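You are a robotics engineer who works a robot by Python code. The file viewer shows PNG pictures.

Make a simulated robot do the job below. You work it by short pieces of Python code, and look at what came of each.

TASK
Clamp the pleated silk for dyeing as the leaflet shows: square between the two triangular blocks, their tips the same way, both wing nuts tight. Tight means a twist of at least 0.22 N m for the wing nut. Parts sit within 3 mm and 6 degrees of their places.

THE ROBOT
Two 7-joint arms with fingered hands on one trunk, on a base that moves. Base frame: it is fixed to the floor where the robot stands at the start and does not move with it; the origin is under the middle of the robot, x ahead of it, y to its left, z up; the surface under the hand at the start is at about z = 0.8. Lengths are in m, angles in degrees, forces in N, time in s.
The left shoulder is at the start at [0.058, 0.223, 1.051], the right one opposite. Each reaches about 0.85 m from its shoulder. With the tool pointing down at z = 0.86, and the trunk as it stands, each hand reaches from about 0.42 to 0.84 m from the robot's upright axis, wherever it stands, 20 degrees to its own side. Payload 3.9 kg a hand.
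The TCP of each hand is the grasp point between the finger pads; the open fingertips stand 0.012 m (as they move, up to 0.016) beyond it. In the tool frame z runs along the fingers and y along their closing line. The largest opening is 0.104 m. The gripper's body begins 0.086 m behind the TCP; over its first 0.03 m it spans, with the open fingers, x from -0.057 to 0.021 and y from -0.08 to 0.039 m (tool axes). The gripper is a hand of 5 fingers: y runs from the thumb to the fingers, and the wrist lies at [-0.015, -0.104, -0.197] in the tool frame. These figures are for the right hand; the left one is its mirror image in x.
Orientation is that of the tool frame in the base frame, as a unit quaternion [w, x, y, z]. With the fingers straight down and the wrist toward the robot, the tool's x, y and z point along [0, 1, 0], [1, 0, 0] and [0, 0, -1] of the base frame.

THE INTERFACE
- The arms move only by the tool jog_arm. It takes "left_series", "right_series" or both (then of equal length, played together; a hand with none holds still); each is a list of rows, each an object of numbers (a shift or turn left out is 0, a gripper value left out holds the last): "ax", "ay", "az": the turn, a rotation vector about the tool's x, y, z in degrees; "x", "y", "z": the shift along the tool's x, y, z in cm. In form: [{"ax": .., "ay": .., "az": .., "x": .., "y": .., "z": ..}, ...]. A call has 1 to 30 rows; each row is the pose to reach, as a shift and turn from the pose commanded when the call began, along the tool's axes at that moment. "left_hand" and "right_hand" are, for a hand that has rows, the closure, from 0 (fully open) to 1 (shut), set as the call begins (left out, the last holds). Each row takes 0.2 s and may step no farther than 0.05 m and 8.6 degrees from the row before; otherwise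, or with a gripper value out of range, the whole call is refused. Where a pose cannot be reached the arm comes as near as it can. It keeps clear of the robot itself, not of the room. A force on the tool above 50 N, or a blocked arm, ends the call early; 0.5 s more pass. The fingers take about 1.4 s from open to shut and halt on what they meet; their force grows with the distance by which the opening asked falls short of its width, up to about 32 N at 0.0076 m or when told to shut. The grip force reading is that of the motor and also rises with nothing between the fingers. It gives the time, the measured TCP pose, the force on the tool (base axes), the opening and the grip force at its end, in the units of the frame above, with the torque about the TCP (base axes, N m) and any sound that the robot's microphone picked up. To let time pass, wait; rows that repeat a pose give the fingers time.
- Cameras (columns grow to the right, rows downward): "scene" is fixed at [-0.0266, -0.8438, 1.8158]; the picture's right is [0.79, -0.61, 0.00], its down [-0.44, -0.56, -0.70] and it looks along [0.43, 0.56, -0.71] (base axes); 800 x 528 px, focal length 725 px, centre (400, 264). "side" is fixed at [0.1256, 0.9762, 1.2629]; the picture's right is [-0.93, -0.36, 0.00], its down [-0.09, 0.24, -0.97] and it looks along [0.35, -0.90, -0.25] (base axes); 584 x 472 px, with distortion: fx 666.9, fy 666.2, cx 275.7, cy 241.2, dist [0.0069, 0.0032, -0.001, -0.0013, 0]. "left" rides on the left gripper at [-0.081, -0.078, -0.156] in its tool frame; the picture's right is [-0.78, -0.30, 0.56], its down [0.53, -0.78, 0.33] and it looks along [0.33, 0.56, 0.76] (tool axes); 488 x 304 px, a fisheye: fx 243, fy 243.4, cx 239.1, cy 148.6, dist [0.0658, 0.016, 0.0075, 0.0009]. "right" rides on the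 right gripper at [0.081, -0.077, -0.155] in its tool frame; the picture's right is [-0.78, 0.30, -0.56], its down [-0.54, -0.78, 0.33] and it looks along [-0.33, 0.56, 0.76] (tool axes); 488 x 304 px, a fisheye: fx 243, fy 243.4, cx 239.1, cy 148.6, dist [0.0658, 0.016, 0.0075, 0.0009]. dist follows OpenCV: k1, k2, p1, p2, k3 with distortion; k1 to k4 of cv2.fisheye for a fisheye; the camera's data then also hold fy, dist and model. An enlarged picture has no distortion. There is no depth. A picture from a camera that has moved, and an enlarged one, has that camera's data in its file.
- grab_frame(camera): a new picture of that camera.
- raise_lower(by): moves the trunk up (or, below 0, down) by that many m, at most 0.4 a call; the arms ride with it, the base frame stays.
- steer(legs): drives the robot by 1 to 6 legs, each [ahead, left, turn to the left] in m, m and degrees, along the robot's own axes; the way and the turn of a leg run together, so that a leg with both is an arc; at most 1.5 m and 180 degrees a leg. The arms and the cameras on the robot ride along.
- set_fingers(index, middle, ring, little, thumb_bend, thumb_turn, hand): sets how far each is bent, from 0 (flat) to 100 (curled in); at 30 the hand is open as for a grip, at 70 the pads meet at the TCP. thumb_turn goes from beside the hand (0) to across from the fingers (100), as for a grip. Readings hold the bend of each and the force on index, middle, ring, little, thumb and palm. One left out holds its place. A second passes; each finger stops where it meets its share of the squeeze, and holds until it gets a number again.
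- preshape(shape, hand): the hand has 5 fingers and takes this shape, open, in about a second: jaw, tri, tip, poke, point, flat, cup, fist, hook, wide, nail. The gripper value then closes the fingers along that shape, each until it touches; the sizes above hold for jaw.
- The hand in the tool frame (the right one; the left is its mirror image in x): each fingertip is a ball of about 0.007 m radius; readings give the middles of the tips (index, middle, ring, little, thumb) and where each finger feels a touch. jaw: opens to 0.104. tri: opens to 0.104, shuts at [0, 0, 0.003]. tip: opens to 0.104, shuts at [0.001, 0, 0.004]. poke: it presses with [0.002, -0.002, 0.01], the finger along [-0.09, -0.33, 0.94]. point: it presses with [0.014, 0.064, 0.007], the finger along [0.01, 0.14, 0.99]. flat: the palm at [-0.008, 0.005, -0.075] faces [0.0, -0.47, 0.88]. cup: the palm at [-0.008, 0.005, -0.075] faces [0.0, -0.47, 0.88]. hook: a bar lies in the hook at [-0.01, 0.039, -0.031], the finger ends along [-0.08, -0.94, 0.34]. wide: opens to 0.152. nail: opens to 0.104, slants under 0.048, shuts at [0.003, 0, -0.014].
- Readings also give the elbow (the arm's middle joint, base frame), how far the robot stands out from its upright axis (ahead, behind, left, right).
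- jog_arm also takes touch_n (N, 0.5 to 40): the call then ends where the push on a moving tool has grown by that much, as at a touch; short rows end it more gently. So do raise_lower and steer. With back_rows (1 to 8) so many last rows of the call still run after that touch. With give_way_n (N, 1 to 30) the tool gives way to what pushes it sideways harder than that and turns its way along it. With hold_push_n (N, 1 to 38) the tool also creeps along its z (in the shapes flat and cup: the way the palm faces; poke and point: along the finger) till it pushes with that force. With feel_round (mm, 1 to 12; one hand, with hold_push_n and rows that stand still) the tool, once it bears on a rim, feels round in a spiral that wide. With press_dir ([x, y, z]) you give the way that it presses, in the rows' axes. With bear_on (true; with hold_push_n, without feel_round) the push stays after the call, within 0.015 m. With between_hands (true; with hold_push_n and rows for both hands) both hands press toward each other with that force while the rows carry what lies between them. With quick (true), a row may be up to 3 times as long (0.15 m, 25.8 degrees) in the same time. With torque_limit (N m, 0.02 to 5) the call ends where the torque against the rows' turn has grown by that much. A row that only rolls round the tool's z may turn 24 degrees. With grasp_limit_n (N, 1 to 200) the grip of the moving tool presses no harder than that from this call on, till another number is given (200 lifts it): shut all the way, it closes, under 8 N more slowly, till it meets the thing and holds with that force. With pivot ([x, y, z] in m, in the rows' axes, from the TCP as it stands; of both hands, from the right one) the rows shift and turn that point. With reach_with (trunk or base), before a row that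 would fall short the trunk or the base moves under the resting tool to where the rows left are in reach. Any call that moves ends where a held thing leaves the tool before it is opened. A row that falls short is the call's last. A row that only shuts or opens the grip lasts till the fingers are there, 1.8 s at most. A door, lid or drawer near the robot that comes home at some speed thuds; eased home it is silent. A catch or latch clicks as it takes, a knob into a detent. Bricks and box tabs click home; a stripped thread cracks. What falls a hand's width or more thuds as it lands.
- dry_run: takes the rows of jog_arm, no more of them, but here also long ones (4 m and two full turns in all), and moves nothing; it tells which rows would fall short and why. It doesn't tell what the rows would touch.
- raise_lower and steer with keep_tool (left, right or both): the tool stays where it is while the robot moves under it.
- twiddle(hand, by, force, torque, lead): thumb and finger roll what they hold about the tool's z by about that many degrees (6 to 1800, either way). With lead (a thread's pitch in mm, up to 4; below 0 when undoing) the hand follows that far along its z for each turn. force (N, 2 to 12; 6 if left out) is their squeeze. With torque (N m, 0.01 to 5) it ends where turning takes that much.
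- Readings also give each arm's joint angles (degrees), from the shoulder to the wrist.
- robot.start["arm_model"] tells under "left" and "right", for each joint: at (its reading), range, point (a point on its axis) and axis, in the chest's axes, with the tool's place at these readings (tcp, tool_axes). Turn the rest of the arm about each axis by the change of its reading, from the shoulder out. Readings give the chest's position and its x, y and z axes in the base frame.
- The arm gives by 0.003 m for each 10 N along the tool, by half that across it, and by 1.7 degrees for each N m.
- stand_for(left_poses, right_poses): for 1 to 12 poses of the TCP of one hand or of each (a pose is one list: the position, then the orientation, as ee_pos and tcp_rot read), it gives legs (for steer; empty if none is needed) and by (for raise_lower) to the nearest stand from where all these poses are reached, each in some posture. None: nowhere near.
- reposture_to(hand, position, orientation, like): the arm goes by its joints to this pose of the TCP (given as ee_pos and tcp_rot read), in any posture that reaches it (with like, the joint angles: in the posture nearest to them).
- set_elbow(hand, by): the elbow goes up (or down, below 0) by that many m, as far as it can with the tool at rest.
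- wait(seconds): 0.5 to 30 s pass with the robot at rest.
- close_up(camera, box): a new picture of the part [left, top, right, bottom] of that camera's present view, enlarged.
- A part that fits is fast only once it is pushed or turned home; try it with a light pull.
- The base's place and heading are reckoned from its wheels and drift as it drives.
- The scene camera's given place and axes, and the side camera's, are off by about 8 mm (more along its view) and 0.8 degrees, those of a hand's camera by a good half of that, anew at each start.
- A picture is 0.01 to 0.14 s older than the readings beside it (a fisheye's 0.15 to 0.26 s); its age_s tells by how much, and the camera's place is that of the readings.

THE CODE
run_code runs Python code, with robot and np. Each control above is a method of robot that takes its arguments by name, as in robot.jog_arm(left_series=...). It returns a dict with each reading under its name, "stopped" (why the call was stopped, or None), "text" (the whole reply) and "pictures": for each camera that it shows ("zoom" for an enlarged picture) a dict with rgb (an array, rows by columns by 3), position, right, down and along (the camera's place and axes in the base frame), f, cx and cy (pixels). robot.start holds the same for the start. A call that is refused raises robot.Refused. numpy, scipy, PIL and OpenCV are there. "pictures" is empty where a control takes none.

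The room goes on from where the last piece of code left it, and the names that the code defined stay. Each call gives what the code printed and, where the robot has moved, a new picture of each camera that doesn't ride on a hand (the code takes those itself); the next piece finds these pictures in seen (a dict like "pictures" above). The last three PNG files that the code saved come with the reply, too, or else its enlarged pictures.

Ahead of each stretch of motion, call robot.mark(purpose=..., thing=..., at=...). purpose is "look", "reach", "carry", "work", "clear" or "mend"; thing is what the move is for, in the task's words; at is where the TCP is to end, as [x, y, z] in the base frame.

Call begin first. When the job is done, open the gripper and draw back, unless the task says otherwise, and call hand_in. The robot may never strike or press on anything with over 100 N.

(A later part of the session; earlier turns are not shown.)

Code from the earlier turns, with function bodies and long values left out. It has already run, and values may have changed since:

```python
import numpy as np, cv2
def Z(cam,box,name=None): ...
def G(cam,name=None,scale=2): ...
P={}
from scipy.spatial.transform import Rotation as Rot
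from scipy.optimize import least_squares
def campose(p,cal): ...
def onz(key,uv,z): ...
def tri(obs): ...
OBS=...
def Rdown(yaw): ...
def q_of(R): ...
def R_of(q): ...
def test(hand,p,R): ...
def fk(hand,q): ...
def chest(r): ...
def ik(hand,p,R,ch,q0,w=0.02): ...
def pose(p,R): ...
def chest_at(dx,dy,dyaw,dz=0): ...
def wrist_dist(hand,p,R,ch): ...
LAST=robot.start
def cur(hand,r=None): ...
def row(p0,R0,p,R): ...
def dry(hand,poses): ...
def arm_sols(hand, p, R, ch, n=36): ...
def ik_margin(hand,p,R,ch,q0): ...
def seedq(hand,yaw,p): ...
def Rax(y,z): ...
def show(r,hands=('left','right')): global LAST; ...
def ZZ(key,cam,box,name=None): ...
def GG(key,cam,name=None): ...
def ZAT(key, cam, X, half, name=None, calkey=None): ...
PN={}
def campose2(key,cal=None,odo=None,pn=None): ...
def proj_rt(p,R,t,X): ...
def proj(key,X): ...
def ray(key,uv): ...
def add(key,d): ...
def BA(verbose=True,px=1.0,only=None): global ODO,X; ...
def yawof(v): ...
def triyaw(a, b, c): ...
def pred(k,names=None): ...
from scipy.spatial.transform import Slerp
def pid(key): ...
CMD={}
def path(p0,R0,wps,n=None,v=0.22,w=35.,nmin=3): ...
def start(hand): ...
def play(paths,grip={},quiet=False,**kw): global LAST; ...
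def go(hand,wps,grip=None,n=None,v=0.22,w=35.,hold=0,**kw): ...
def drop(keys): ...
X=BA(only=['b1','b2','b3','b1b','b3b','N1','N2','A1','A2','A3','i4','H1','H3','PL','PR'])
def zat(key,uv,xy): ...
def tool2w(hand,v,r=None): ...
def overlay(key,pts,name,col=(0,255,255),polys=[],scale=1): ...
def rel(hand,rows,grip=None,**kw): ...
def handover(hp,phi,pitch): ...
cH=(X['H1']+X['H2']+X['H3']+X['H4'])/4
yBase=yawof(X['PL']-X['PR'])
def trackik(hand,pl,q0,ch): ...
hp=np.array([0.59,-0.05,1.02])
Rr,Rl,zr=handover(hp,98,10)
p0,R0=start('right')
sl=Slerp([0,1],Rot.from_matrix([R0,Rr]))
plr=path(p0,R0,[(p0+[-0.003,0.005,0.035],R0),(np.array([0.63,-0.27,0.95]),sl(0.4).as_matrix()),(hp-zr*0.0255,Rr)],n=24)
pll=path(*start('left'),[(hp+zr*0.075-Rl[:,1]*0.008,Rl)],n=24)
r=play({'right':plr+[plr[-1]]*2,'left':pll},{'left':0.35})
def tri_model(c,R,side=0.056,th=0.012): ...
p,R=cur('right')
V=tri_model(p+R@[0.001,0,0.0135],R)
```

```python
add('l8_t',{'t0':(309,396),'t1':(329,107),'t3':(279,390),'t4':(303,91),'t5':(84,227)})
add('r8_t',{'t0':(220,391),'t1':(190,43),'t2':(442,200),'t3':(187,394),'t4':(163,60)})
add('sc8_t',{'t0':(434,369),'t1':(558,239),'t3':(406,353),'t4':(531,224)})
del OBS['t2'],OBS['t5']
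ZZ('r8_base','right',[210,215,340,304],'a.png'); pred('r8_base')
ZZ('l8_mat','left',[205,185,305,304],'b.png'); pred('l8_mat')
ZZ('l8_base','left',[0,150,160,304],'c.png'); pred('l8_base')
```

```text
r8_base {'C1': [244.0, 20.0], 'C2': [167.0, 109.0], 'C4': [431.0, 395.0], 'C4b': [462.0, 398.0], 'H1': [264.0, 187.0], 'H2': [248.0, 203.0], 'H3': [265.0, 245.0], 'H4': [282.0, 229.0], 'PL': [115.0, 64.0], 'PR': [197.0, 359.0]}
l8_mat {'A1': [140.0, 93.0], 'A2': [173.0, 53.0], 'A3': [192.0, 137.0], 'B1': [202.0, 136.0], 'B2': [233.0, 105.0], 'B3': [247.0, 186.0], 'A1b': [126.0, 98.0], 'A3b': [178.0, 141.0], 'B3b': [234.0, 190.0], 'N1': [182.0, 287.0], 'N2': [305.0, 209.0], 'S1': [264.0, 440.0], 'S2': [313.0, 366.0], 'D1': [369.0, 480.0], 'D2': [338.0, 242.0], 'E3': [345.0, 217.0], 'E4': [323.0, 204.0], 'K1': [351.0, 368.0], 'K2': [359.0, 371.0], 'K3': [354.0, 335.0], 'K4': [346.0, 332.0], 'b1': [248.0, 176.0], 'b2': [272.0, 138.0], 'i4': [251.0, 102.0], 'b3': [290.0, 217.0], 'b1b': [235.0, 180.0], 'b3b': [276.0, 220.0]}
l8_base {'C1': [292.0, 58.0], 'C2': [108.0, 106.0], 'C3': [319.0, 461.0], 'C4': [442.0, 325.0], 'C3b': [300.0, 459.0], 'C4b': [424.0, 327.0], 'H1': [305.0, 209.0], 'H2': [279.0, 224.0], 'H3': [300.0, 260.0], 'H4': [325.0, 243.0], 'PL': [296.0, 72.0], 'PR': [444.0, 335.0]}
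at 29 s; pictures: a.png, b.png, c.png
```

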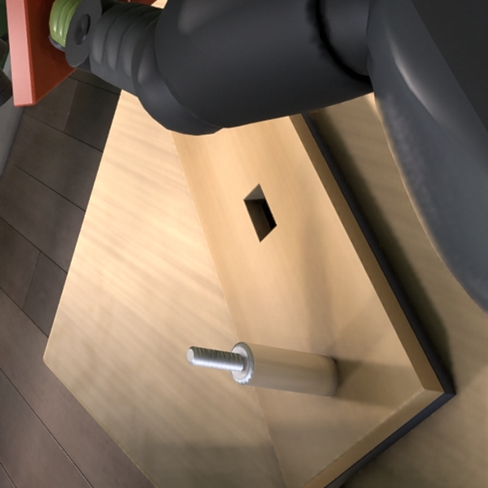

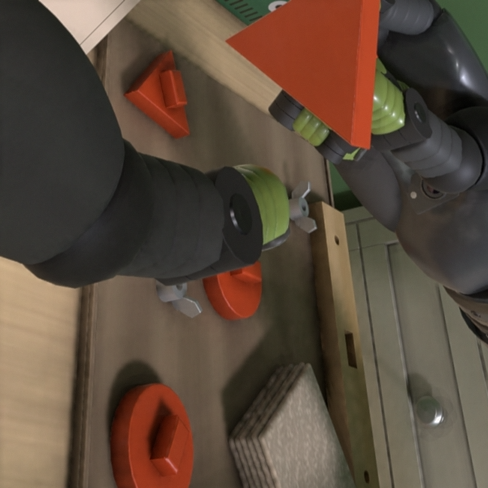

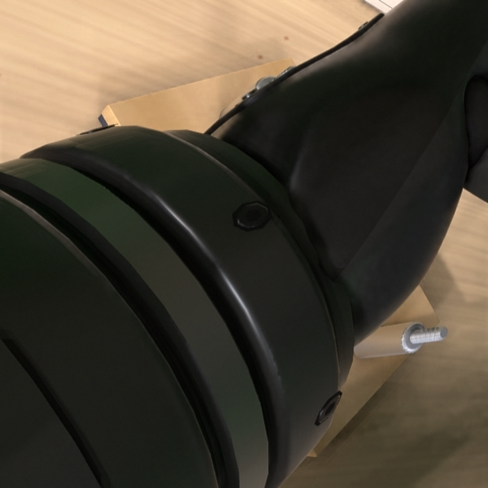

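```python
add('r8_base',{'H1':(260,183),'H2':(244,199),'H3':(260,242),'H4':(276,225),'PR':(191,355),'C4':(424,390),'C4b':(456,393)})
add('l8_mat',{'A1':(138,92),'A2':(170,51),'A3':(189,135),'N2':(303,208),'D2':(337,240),'D1':(367,478),'E4':(322,202),'t0':(370,148),'t3':(351,146)})
add('l8_base',{'C2':(107,105),'PR':(444,333)})
OBS['PR'].pop('l1_base',None)
X=BA(only=['t0','t1','t3','t4','A1','A2','A3','N1','N2','H1','H2','H3','H4','PL','PR','C2','D1','D2','i4'])
def fit_tri(obs,c0,R0):
    def f(v):
        V=tri_model(c0+v[:3],R0@Rot.from_rotvec(v[3:]).as_matrix())
        return np.concatenate([proj(k,V[i])[0]-uv for k,d in obs.items() for i,uv in d.items()])
    s=least_squares(f,np.zeros(6),x_scale=[.001]*3+[.02]*3); print('res',np.abs(s.fun).max().round(1),np.sqrt((s.fun**2).mean()).round(2))
    return c0+s.x[:3],R0@Rot.from_rotvec(s.x[3:]).as_matrix()
ob={'l8_t':{0:(309,396),1:(329,107),3:(279,390),4:(303,91),5:(84,227)},'r8_t':{0:(220,391),1:(190,43),2:(442,200),3:(187,394),4:(163,60)},'sc8_t':{0:(434,369),1:(558,239),3:(406,353),4:(531,224)}}
p,R=cur('right'); ct,Rt=fit_tri(ob,p+R@[0.001,0,0.0135],R)
print('in right',R.T@(ct-p)*1000,np.degrees(Rot.from_matrix(R.T@Rt).as_rotvec()))
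pl_,Rl_=cur('left'); print('in left',Rl_.T@(ct-pl_)*1000,(Rl_.T@Rt).round(3))
for nm,o in [('thumb',{'r8_t':None,'sc8_t':(183,255),'l8_mat':(262,208)})]: pass
for nm,o in [('index',{'r8_t':(93,143),'sc8_t':(377,158)}),('middle',{'r8_t':(157,176),'sc8_t':(373,207)}),('thumb',{'sc8_t':(184,256),'l8_mat':(263,207)})]:
    t_=tri(o); print(nm,Rl_.T@(t_-pl_)*1000,[proj(k,t_)[0].round(0) for k in o])
```

```text
scene [  1.3  -2.5 -11.8] [-0.24 -0.49  0.23] sd [2.1 2.  2.3]
side [-1.3  1.5 -0.2] [0.31 0.08 0.07] sd [2.1 1.8 2.8]
left [ 2.1  0.2 -2.5] [-0.2  -0.52 -0.01] sd [0.7 0.9 0.8]
right [  0.1  -0.6 -11.5] [-0.09 -0.05 -0.25] sd [0.6 0.7 0.8]
odo [-1.5097 -3.0029] -0.12274697008181167 cost 105.30613819765891 351
left [ 0.4827 -0.0612  1.2074] [0.2 0.2 0.7] [ 0.05 -0.04  0.06]
left [0.4886 0.1707 1.1148] [-0.3 -0.5  0.5] [-0.04  0.02 -0.05]
left [0.546  0.0059 1.2098] [ 0.2  0.2 -0.2] [ 0.04 -0.03 -0.05]
right [ 0.3247 -0.2616  1.1867] [-0.2 -0.3  0. ] [ 0.04 -0.06 -0.03]
right [ 0.4157 -0.2148  1.1852] [ 0.8  0.9 -0.4] [ 0.06 -0.03  0.01]
right [ 0.5522 -0.3027  1.085 ] [-0.3 -0.2  0.5] [-0.07  0.02 -0.02]
right [ 0.5545 -0.2408  1.1127] [-0.1 -0.3 -0.8] [-0.05  0.01  0.07]
right [ 0.5664 -0.3043  1.0077] [-0.6  0.  -0.2] [-0.01  0.    0.07]
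A1 [ 0.6844 -0.2301  0.817 ] sd [0.7 0.6 0.6] {'sd_mat': 1.8}
A2 [ 0.7238 -0.2699  0.8165] sd [0.8 0.6 0.6] {'r_mat': 1.7}
A3 [ 0.6693 -0.2839  0.8169] sd [0.8 0.6 0.6] {'sc_tri': 2.0}
N1 [ 0.5779 -0.2618  0.8162] sd [0.8 0.6 0.6] {'r1_mat': 1.7}
N2 [ 0.6481 -0.4323  0.8166] sd [0.8 0.8 0.7] {}
C2 [0.5962 0.1639 0.8182] sd [0.9 0.8 0.7] {}
H1 [0.5645 0.0693 0.8184] sd [0.8 0.7 0.7] {}
H2 [0.5553 0.0787 0.8183] sd [0.9 0.7 0.7] {}
H3 [0.5386 0.0627 0.8184] sd [0.9 0.7 0.7] {}
H4 [0.5478 0.0531 0.8184] sd [0.8 0.6 0.7] {}
PL [0.6057 0.1179 0.8906] sd [0.9 0.7 0.7] {'l_base': 2.6}
PR [0.4973 0.014  0.8907] sd [0.9 0.6 0.6] {}
D1 [ 0.4801 -0.458   0.8191] sd [0.9 0.9 0.8] {}
D2 [ 0.6296 -0.4747  0.8192] sd [0.8 0.9 0.7] {}
i4 [ 0.6913 -0.3136  0.8472] sd [0.7 0.7 0.6] {'r4_A': 2.8}
t0 [ 0.5619 -0.0678  1.0233] sd [0.8 0.6 0.4] {}
t1 [ 0.6145 -0.0614  1.0426] sd [0.8 0.6 0.4] {}
t3 [ 0.5606 -0.0557  1.0226] sd [0.8 0.6 0.4] {}
t4 [ 0.6135 -0.0499  1.042 ] sd [0.8 0.6 0.4] {}
res 2.6 1.04
in right [-2.2895  0.7456 13.0705] [-2.6627 -2.2292  0.0088]
in left [ 3.5473 10.2934 89.0146] [[-0.999 -0.003  0.039]
 [-0.001  0.999  0.045]
 [-0.039  0.044 -0.998]]
index [-7.7936 38.5412  2.3862] [array([ 94., 144.]), array([378., 157.])]
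middle [10.0801 39.561   2.3274] [array([158., 178.]), array([374., 206.])]
thumb [  0.0248 -43.2605   1.7831] [array([184., 256.]), array([263., 208.])]
at 29 s; pictures: none, as the robot has not moved
```

```python
Rg=Rt@np.diag([-1,1,-1]); pg=ct+Rt@np.array([0,-0.0069,0.010])
robot.mark(purpose='reach',thing='lower triangular block',at=[float(v) for v in pg])
print(dry('left',[(pg,Rg)]).split('\n')[0])
off=CMD['left'][0]-cur('left')[0]
r=go('left',[(pg+off*0.5+Rt[:,2]*0.025,Rg),(pg+off*0.5,Rg)],n=8,hold=2)
ZAT('l9_t','left',hp,50,'a.png'); ZAT('r9_t','right',hp,50,'b.png'); ZAT('sc9_t','scene',hp,36,'c.png')
print('left rel target',Rg.T@(cur('left')[0]-pg)*1000, r['right_force'], r['right_finger forces'])
```

```text
every row is in reach
left rows 10 err mm [0.6 0.  1.2] deg [ 0.1 -0.1  0.1]
t 30.9 stopped None
left [ 0.5863 -0.0549  1.0188] z [ 0.1   -0.994  0.042] yaw 5.3 F [0.5, 1.0, 0.8] T [-0.04, 0.0, -0.01] gap 0.0684 gf 0.1 [0.1, 0.1, 0.1, 0.0, 0.0, 0.0]
    q [61.4, 19.7, -51.8, 111.5, -145.4, 37.6, -58.7] tips [[-0.008, 0.0399, 0.0045], [0.0095, 0.0418, 0.0039], [0.0248, -0.0063, -0.0553], [0.0362, -0.0082, -0.0623], [-0.0001, -0.0402, 0.0029]]
["left joints allow a turn about the tool's z of: [160.0, -360.0]"]
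left rel target [-0.3747  0.3007 -0.5272] [-0.1, 0.4, -0.1] [8.5, 0.0, 0.0, 0.0, 8.2, 0.0]
at 31 s; pictures: scene, side, a.png, b.png, c.png
```

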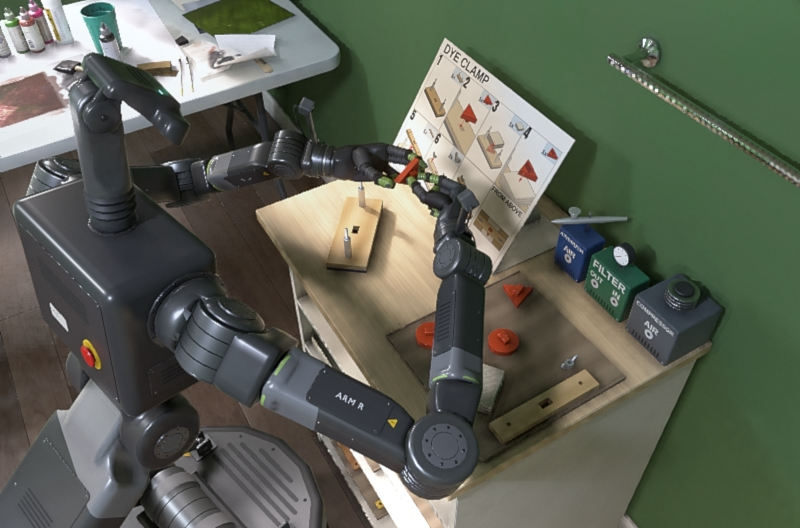

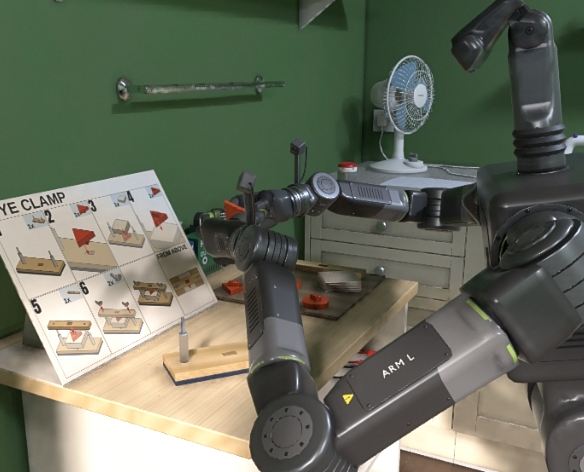

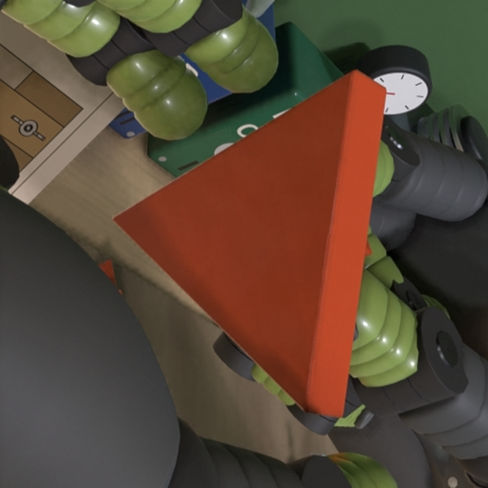

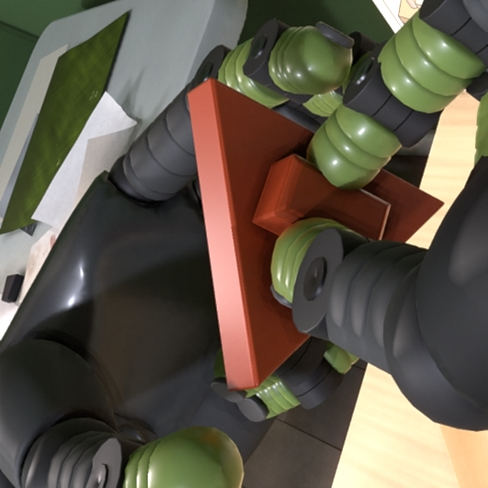

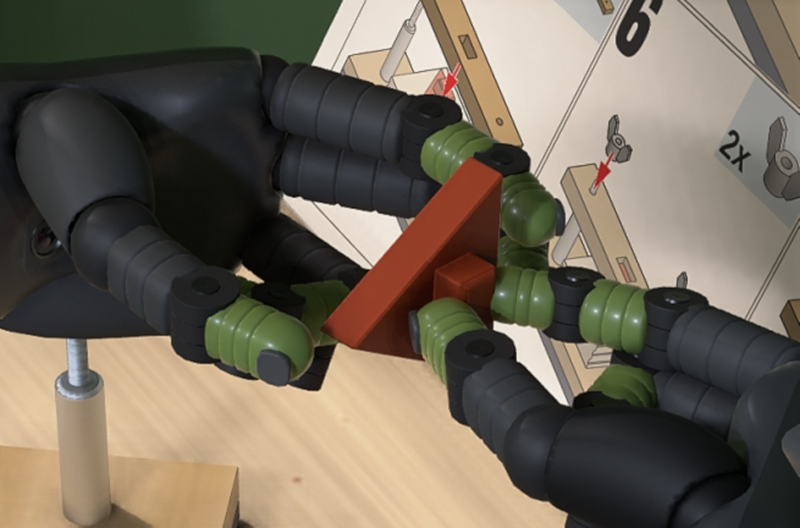

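```python
r=rel('left',[(0,0,0)]*6,grip=1.0,grasp_limit_n=7.5); show(r,['right'])
ZAT('l10_t','left',hp,60,'a.png'); ZAT('r10_t','right',hp,60,'b.png'); ZAT('sc10_t','scene',hp,36,'c.png')
```

```text
left rows 6 err mm [ 0.7 -0.1  1.1] deg [ 0.1 -0.1  0.1]
t 33.2 stopped None
left [ 0.5864 -0.055   1.0187] z [ 0.1   -0.994  0.042] yaw 5.3 F [0.8, -0.4, -0.1] T [0.04, 0.02, -0.01] gap 0.0442 gf 7.4 [3.8, 3.8, 0.1, 0.0, 6.9, 0.0]
    q [61.4, 19.7, -51.8, 111.4, -145.4, 37.7, -58.7] tips [[-0.0083, 0.0285, 0.0037], [0.0096, 0.028, 0.0044], [0.0248, -0.0075, -0.0634], [0.0354, -0.0077, -0.0685], [-0.0001, -0.0318, 0.0025]]
["left joints allow a turn about the tool's z of: [160.0, -360.0]"]
t 33.2 stopped None
right [ 0.5951 -0.0779  1.0197] z [-0.137  0.991  0.003] yaw 7.9 F [-0.9, -0.1, -0.5] T [0.0, 0.0, 0.01] gap 0.0093 gf 9.8 [7.5, 0.0, 0.1, 0.0, 8.1, 0.1]
    q [56.7, 67.2, -43.4, 113.8, 119.2, -22.6, 57.7] tips [[0.0004, 0.0108, 0.0036], [-0.0076, -0.0015, -0.0577], [-0.0244, -0.0051, -0.0658], [-0.0374, -0.0062, -0.0702], [0.001, -0.0106, 0.0028]]
at 33 s; pictures: scene, side, a.png, b.png, c.png
```

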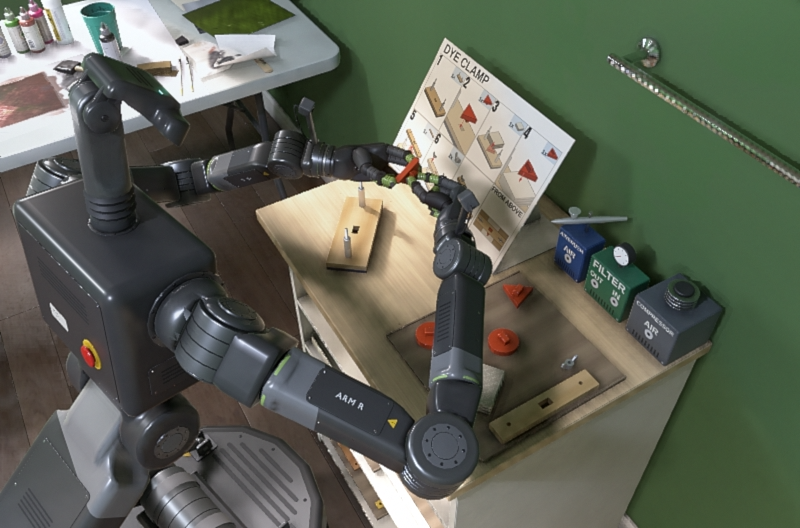

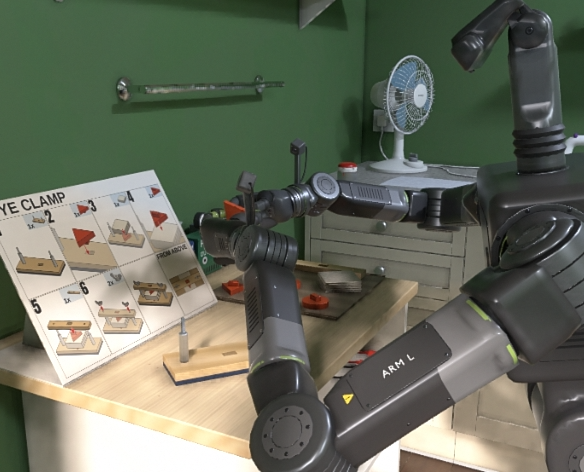

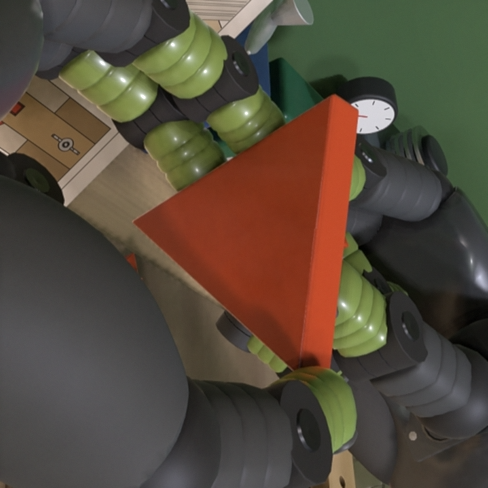

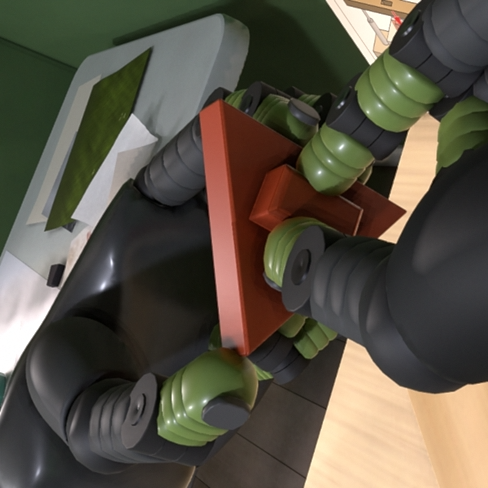

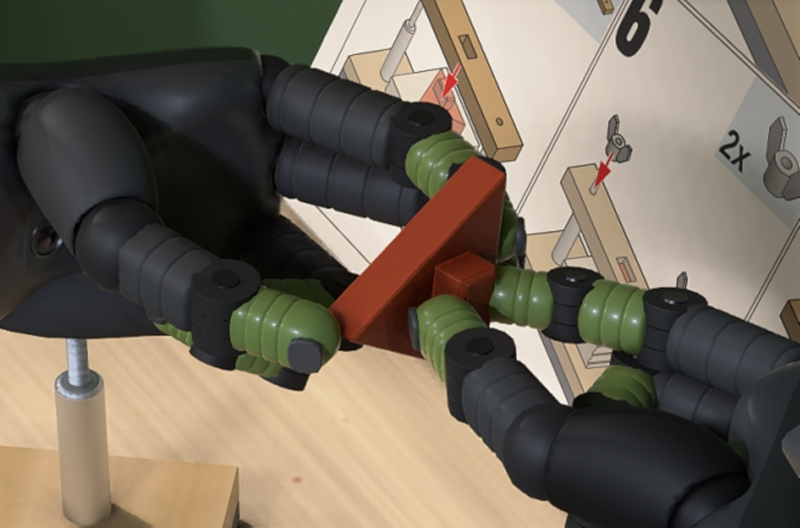

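```python
robot.mark(purpose='clear',thing='lower triangular block',at=[float(v) for v in tool2w('right',[0,0,-0.05])])
r=rel('right',[(0,0,0),(0,0,-0.5),(0,0,-2),(0,0,-6),(0,0,-15),(0,0,-30),(0,0,-44),(0,0,-50),(0,0,-50)],grip=0.76); show(r,['left'])
ZAT('l11_t','left',hp,55,'a.png'); ZAT('r11_t','right',hp,45,'b.png'); ZAT('sc11_t','scene',hp,36,'c.png')
V=tri_model(ct,Rt)
for k in ['l11_t','r11_t','sc11_t']: print(k,proj(k,V).round(0).tolist())
```

```text
right rows 9 err mm [ 0.1 -2.1 -0.7] deg [ 0.2 -0.2 -0.1]
t 36.2 stopped None
right [ 0.6006 -0.1269  1.0193] z [-0.137  0.991  0.003] yaw 7.9 F [0.0, 0.8, -0.3] T [0.02, 0.02, 0.0] gap 0.0247 gf 0.0 [0.0, 0.0, 0.1, 0.1, 0.0, 0.1]
    q [47.1, 70.2, -31.7, 109.6, 132.0, -29.7, 44.8] tips [[0.0004, 0.0186, 0.0035], [-0.0091, -0.0044, -0.0475], [-0.0248, -0.006, -0.0555], [-0.0368, -0.0073, -0.0623], [-0.0002, -0.0202, 0.0035]]
["right joints allow a turn about the tool's z of: [150.0, -150.0]"]
t 36.2 stopped None
left [ 0.5863 -0.0547  1.0187] z [ 0.1   -0.994  0.042] yaw 5.3 F [-0.4, 1.1, 1.2] T [0.0, 0.01, -0.01] gap 0.0435 gf 7.4 [3.7, 3.8, 0.1, 0.0, 7.5, 0.0]
    q [61.4, 19.8, -51.8, 111.5, -145.3, 37.6, -58.7] tips [[-0.0093, 0.0273, 0.0037], [0.0096, 0.028, 0.0044], [0.0245, -0.004, -0.0659], [0.0373, -0.006, -0.0694], [0.0005, -0.0335, 0.0035]]
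l11_t [[331.0, 401.0], [362.0, 108.0], [154.0, 243.0], [296.0, 394.0], [332.0, 89.0], [118.0, 231.0]]
r11_t [[233.0, 370.0], [218.0, 85.0], [435.0, 210.0], [212.0, 372.0], [198.0, 97.0], [409.0, 217.0]]
sc11_t [[353.0, 337.0], [510.0, 176.0], [486.0, 376.0], [319.0, 315.0], [475.0, 155.0], [452.0, 356.0]]
at 36 s; pictures: scene, side, a.png, b.png, c.png
```

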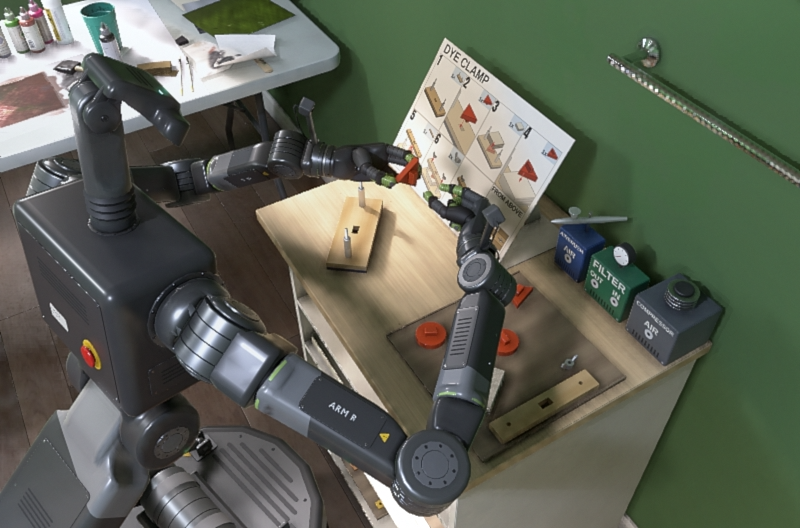

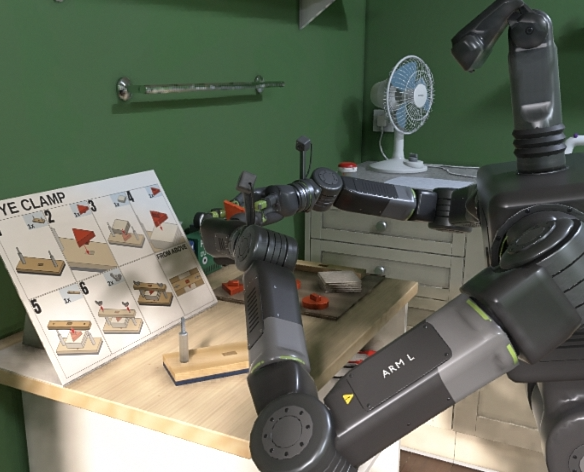

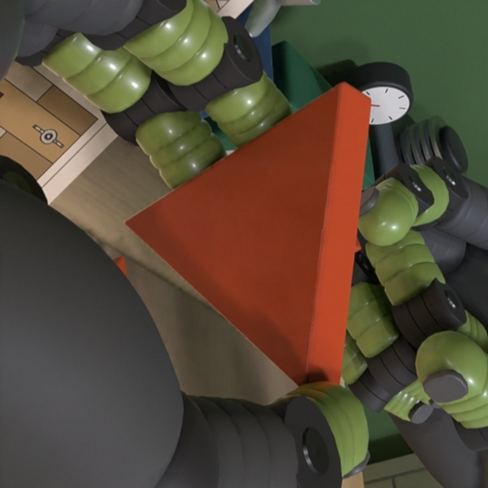

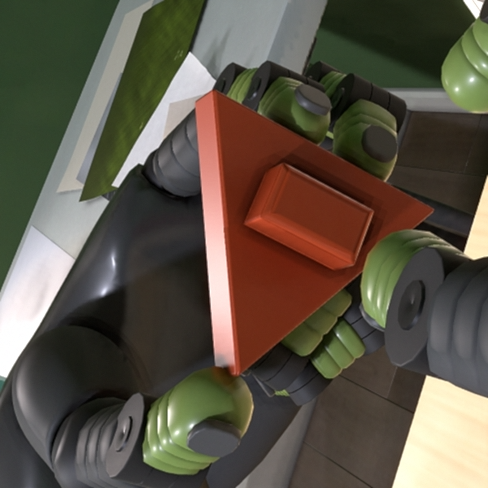

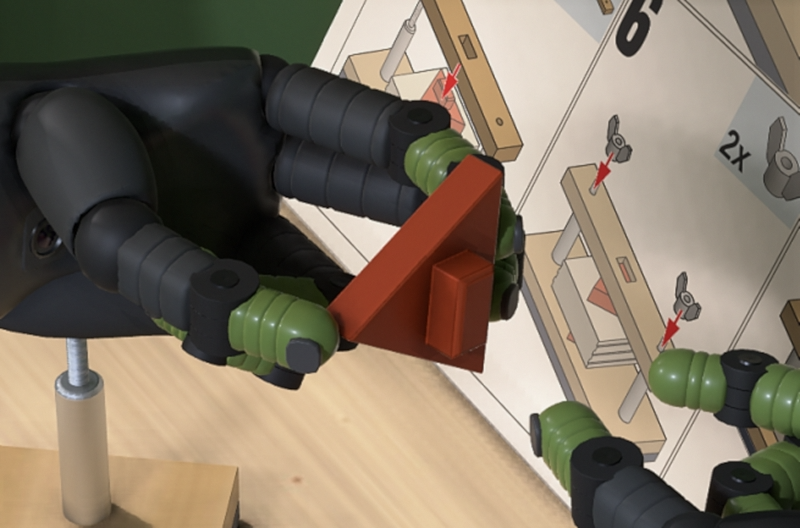

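```python
ob={'l11_t':{1:(371,99),4:(342,81),5:(124,222)},'r11_t':{0:(236,377),1:(215,90),2:(433,210),4:(195,101)},'sc11_t':{1:(504,172),2:(483,374),4:(471,154)}}
ct,Rt=fit_tri(ob,ct,Rt)
p,R=cur('left'); tL=R.T@(ct-p); RtL=R.T@Rt; print(tL*1000,np.degrees(Rot.from_matrix(RtL@np.diag([-1,1,-1])).as_rotvec()))
ct2,Rt2=fit_tri({'l11_t':ob['l11_t']},ct,Rt); print(R.T@(ct2-p)*1000)
cH=(X['H1']+X['H2']+X['H3']+X['H4'])/4; yBase=(yawof(X['PL']-X['PR'])+yawof(X['C1']-X['C4'])+yawof(X['C2']-X['C3']))/3; print(cH,yBase,(X['PL']+X['PR'])/2)
RtW=Rdown(yBase-90)@np.diag([-1,1,-1])
def left_for(h,dxy=(0,0)):
    R=RtW@RtL.T; return cH+np.r_[dxy,h]-R@tL,R
cS=(X['S1']+X['S2']+X['S3']+X['S4'])/4; yS=np.mean([yawof(X['S1']-X['S2']),yawof(X['S4']-X['S3']),yawof(X['S1']-X['S4'])+90,yawof(X['S2']-X['S3'])+90]); print(cS,yS)
print(dry('left',[left_for(0.12),left_for(0.0)]).split('\n')[0])
print(dry('right',[(cS+[0,0,0.10],Rdown(yS)),(cS+[0,0,-0.005],Rdown(yS)),(cS+[0,0,0.08],Rdown(yS)),(cH+[0,0,0.12],Rdown(yBase+90)),(cH+[0,0,0.03],Rdown(yBase+90))]).split('\n')[0])
p0,R0=cur('right'); print(np.degrees(Rot.from_matrix(R0.T@Rdown(yS)).magnitude()))
pl=path(p0,R0,[(cS+[0.02,0.02,0.11],Rdown(yS))],n=24)
for (q,e1,e2),(pp,RR) in list(zip(trackik('right',pl,LAST['right_joint angles'],chest(LAST)),pl))[3::4]:
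    print(q.round(0),round(e1,1),pp.round(3),'wrist',(pp+RR@[-0.015,-0.104,-0.197]).round(2),'cam',(pp+RR@[0.081,-0.077,-0.155]).round(2))
```

```text
res 9.9 4.37
[-0.3687  6.2981 10.2653] [0.5893 0.1254 1.2865]
res 0.0 0.0
[-2.1812  7.2387 10.7037]
[0.5516 0.066  0.8184] 43.883543159709006 [0.5515 0.066  0.8907]
[ 0.4884 -0.3677  0.8283] 119.16754999009905
every row is in reach
right hand would fall short: row 5 (row 5: the arm would meet the other arm; short by 0.047 m and 0.0 degrees; the last pose is in reach with the trunk moved by 0.1 m; with reach_with the robot looks for a place from which the rows are in reach)
139.38168842641815
[ 44.  64. -23.  99. 139. -50.  21.] 0.0 [ 0.589 -0.156  1.009] wrist [ 0.56 -0.38  1.02] cam [ 0.56 -0.32  1.11]
[ 51.  59. -22.  85. 139. -76.  -1.] 0.0 [ 0.573 -0.194  0.995] wrist [ 0.59 -0.41  1.03] cam [ 0.56 -0.35  1.11]
[ 61.  56. -24.  74. 134. -99. -21.] 0.0 [ 0.555 -0.237  0.979] wrist [ 0.62 -0.43  1.06] cam [ 0.55 -0.38  1.11]
[  69.   57.  -30.   72.  129. -113.  -44.] 0.0 [ 0.536 -0.281  0.963] wrist [ 0.63 -0.44  1.09] cam [ 0.52 -0.41  1.1 ]
[  81.   67.  -50.   78.  129. -113.  -70.] 0.0 [ 0.52  -0.319  0.949] wrist [ 0.6  -0.43  1.12] cam [ 0.5  -0.43  1.1 ]
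[  83.   73.  -53.   86.  123. -113.  -86.] 0.0 [ 0.508 -0.348  0.938] wrist [ 0.57 -0.43  1.14] cam [ 0.48 -0.45  1.09]
at 36 s; pictures: scene, side
```

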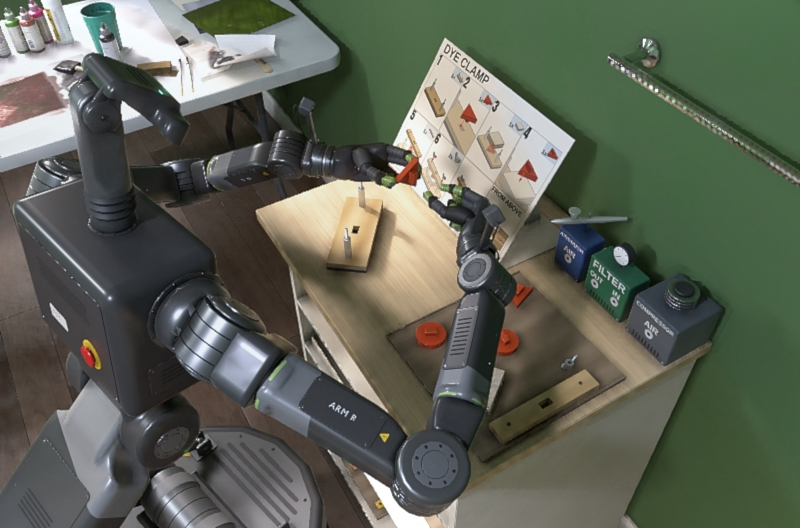

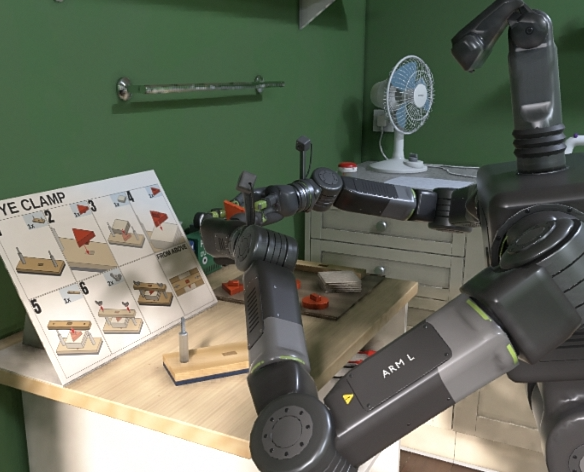

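```python
tL=np.array([-0.0012,0.0067,0.0104])
robot.mark(purpose='carry',thing='lower triangular block',at=[float(v) for v in left_for(0.0)[0]])
r=robot.preshape(shape='tri',hand='right'); LAST=r
p0,R0=start('left'); pa,Ra=left_for(0.115); pb,Rb_=left_for(0.024)
sl=Slerp([0,1],Rot.from_matrix([R0,Ra]))
pll=path(p0,R0,[(np.array([0.568,0.01,0.99]),sl(0.5).as_matrix()),(pa,Ra),(pb,Rb_)],n=28)
p0,R0=start('right')
RS=Rdown(yS); pS=np.r_[cS[:2],0.90]
plr=path(p0,R0,[(pS,RS)],n=26)
r=play({'left':pll+[pll[-1]]*2,'right':plr},{'right':0.0})
GG('l12','left','a.png'); GG('r12','right','b.png')
```

```text
left rows 30 err mm [ 0.8  0.6 -0.5] deg [-0.   0.4 -0.1]
right rows 30 err mm [ 0.2 -1.2 -0.1] deg [-0.1 -0.   0.3]
t 43.3 stopped None
left [0.5484 0.0722 0.8522] z [-0.001 -0.009 -1.   ] yaw -45.0 F [-0.1, -0.6, 1.1] T [0.0, -0.03, -0.01] gap 0.0435 gf 7.5 [4.1, 3.6, 0.0, 0.1, 7.5, 0.0]
    q [96.6, 32.9, -86.3, 107.9, -107.2, 58.1, -153.6] tips [[-0.0093, 0.0273, 0.0037], [0.0096, 0.0268, 0.0036], [0.0245, -0.004, -0.0659], [0.0373, -0.006, -0.0694], [-0.0003, -0.0322, 0.0027]]
right [ 0.4886 -0.3689  0.8999] z [ 0.001 -0.002 -1.   ] yaw 119.4 F [0.1, -0.1, -0.6] T [0.0, -0.01, -0.04] gap 0.1029 gf 0.1 [0.0, 0.1, 0.1, 0.1, 0.1, 0.0]
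    q [62.2, 76.6, -35.7, 90.3, 120.4, -111.8, -89.8] tips [[0.0083, 0.0572, 0.003], [-0.0087, 0.0591, 0.004], [-0.0248, -0.006, -0.0555], [-0.0368, -0.0073, -0.0623], [-0.0001, -0.0584, 0.0021]]
["left joints allow a turn about the tool's z of: [10.0, -350.0]", "right joints allow a turn about the tool's z of: [110.0, -10.0]"]
at 43 s; pictures: scene, side, a.png, b.png
```

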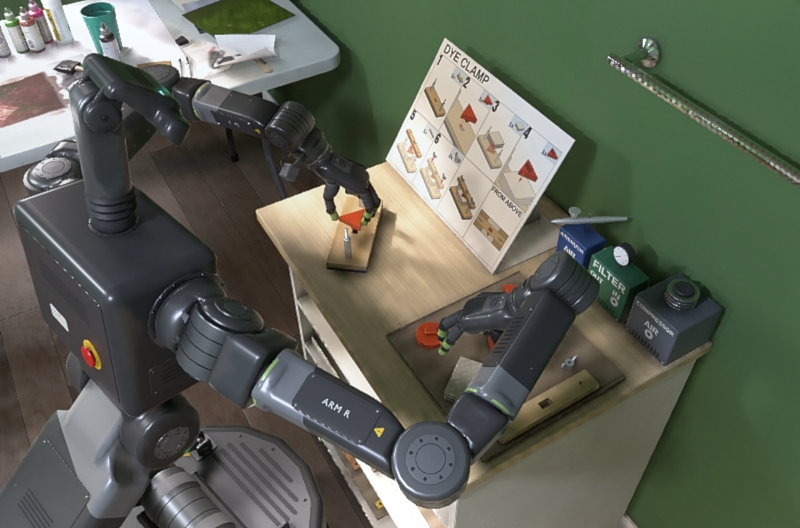

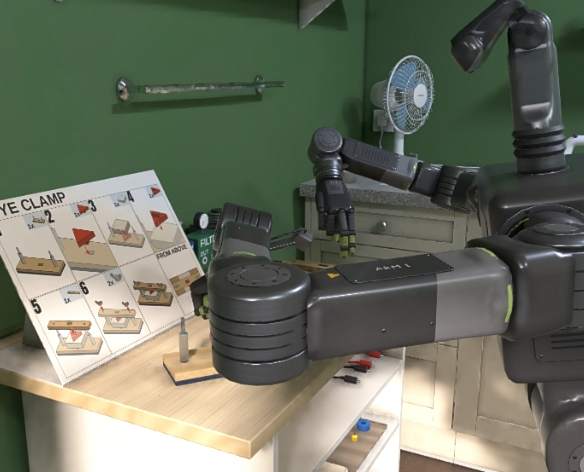

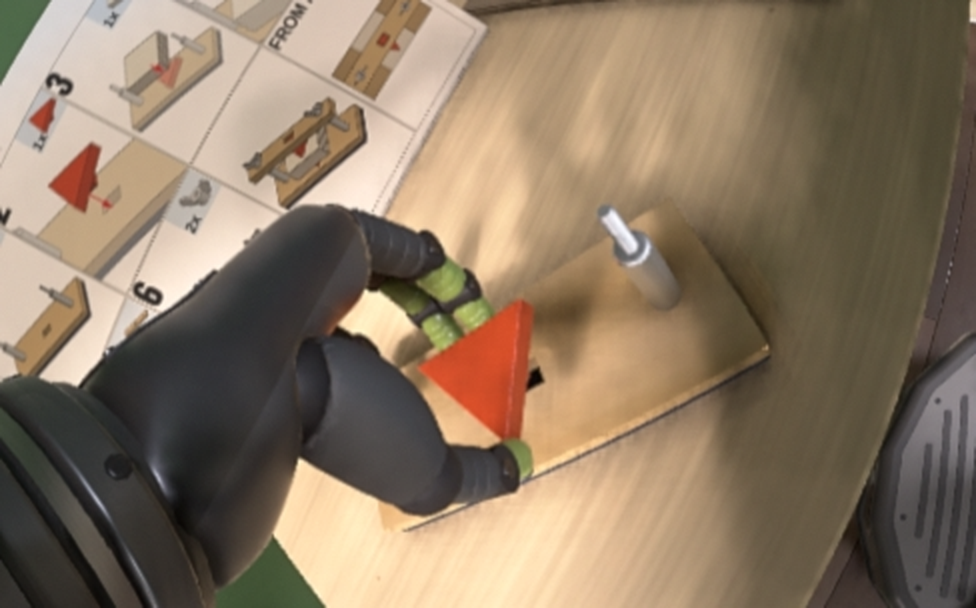

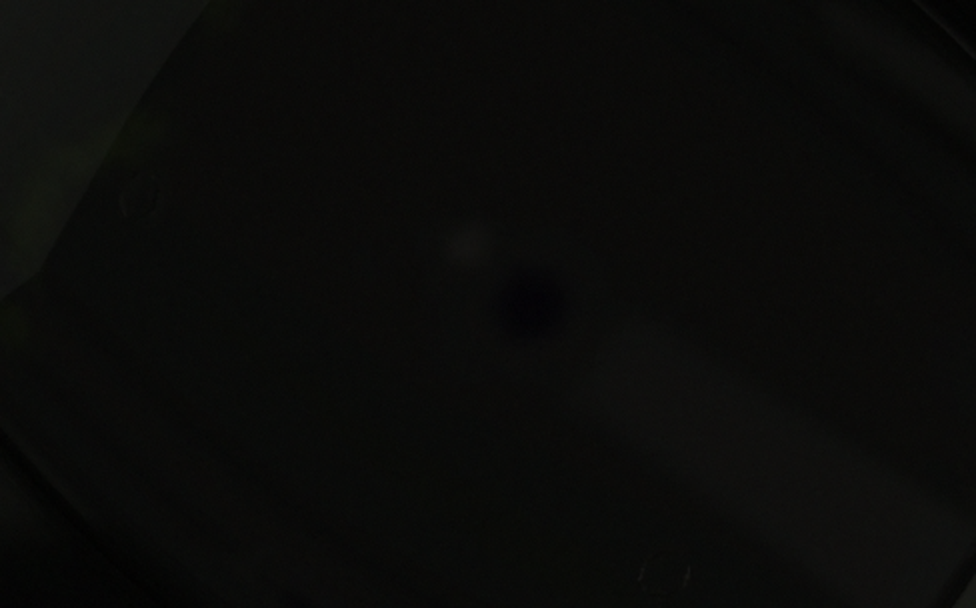

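```python
ZZ('l12_t','left',[195,135,300,240],'a.png'); ZZ('l12_b','left',[270,85,400,215],'b.png'); ZAT('sc12_t','scene',cH+[0,0,0.01],45,'c.png')
p,R=cur('left'); ct=p+R@tL; Rt=R@RtL; V=tri_model(ct,Rt)
for k in ['l12_t','sc12_t']: print(k,proj(k,V).round(0).tolist()); pred(k)
pred('l12_b')
```

```text
l12_t [[296.0, 387.0], [335.0, 79.0], [111.0, 217.0], [259.0, 379.0], [304.0, 57.0], [73.0, 203.0]]
l12_t {'H1': [252.0, 245.0], 'H2': [271.0, 301.0], 'H3': [365.0, 250.0], 'H4': [343.0, 192.0]}
sc12_t [[308.0, 224.0], [432.0, 293.0], [462.0, 185.0], [306.0, 198.0], [430.0, 267.0], [460.0, 159.0]]
sc12_t {'C1': [565.0, 110.0], 'C2': [348.0, 90.0], 'C3': [230.0, 479.0], 'C4': [466.0, 503.0], 'C3b': [234.0, 519.0], 'H1': [428.0, 265.0], 'H2': [391.0, 261.0], 'H3': [378.0, 306.0], 'H4': [416.0, 310.0], 'PR': [347.0, 278.0], 't0': [656.0, 6.0]}
l12_b {'C3': [423.0, 318.0], 'C4': [232.0, 70.0], 'C3b': [426.0, 342.0], 'C4b': [245.0, 104.0], 'H3': [18.0, 373.0], 'H4': [1.0, 332.0], 'PR': [120.0, 99.0]}
at 43 s; pictures: a.png, b.png, c.png
```

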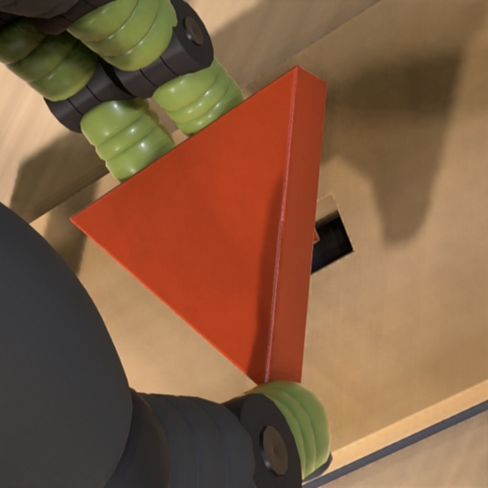

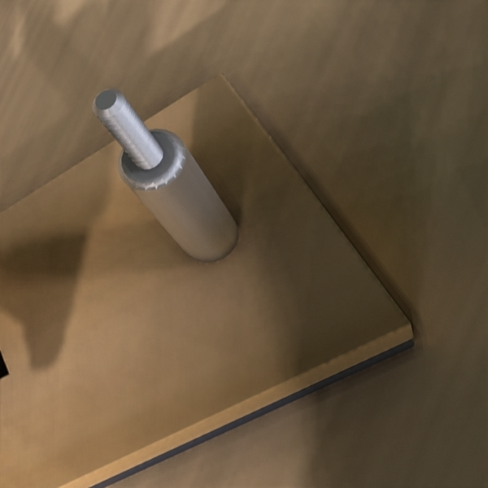

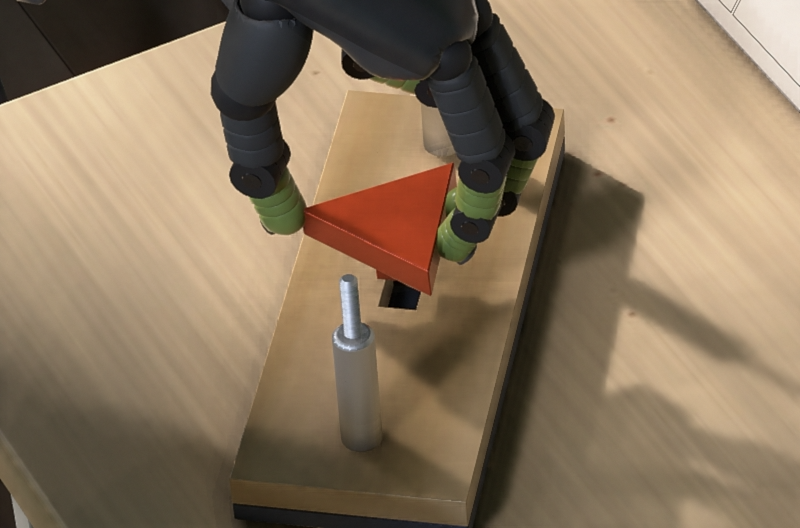

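```python
def resect(keys_obs,sp=0.0015,sr=0.25):
    """per-pose correction of a hand camera from known landmarks"""
    k0=list(keys_obs)[0]; q=pid(k0)
    def f(v):
        out=[v/np.array([sp]*3+[np.radians(sr)]*3)]
        for k,d in keys_obs.items():
            R,t=campose2(k,pn=v)
            for n,uv in d.items(): out.append((proj_rt(P[k],R,t,X[n])[0]-uv)/1.2)
        return np.concatenate(out)
    s=least_squares(f,np.zeros(6),x_scale=.001); PN[q]=s.x
    print('resect',(s.x[:3]*1000).round(1),np.degrees(s.x[3:]).round(2),'res',(s.fun[6:]*1.2).round(1))
resect({'l12_t':{'H3':(354,251),'H4':(332,194)},'l12_b':{'C3':(410,322),'C4':(222,73),'PR':(106,100),'C3b':(414,346)}})
ob={'l12_t':{1:(326,85),4:(298,66),5:(70,219)},'sc12_t':{1:(431,296),3:(305,208),4:(428,270),5:(453,162)}}
ct,Rt=fit_tri(ob,ct,Rt)
print('rel socket',RtW.T@(ct-cH)*1000,np.degrees(Rot.from_matrix(RtW.T@Rt).as_rotvec()))
def peg_model(c,R): return c+np.array([[sx*.011,sy*.006,z] for z in (0,-.0088) for sx,sy in [(1,1),(1,-1),(-1,-1),(-1,1)]])@R.T
V=tri_model(ct,Rt); Pg=peg_model(ct,Rt)
Hh=[X[n] for n in ['H1','H2','H3','H4']]
overlay('l12_t',[],'a.png',polys=[V[3:],V[:3],Pg[4:],Hh],scale=2); overlay('sc12_t',[],'b.png',polys=[V[3:],V[:3],Pg[4:],Hh],scale=2)
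```

```text
resect [-2.2 -0.8 -0.5] [-0.28 -0.11  0.09] res [-0.6  0.5 -0.8 -0.1  0.2 -0.9  1.2 -0.1  0.4  1.4  0.2 -1.2]
res 3.0 1.13
rel socket [-0.7035 -0.9631 20.907 ] [ 2.0468 -0.3086  1.7089]
at 43 s; pictures: a.png, b.png
```

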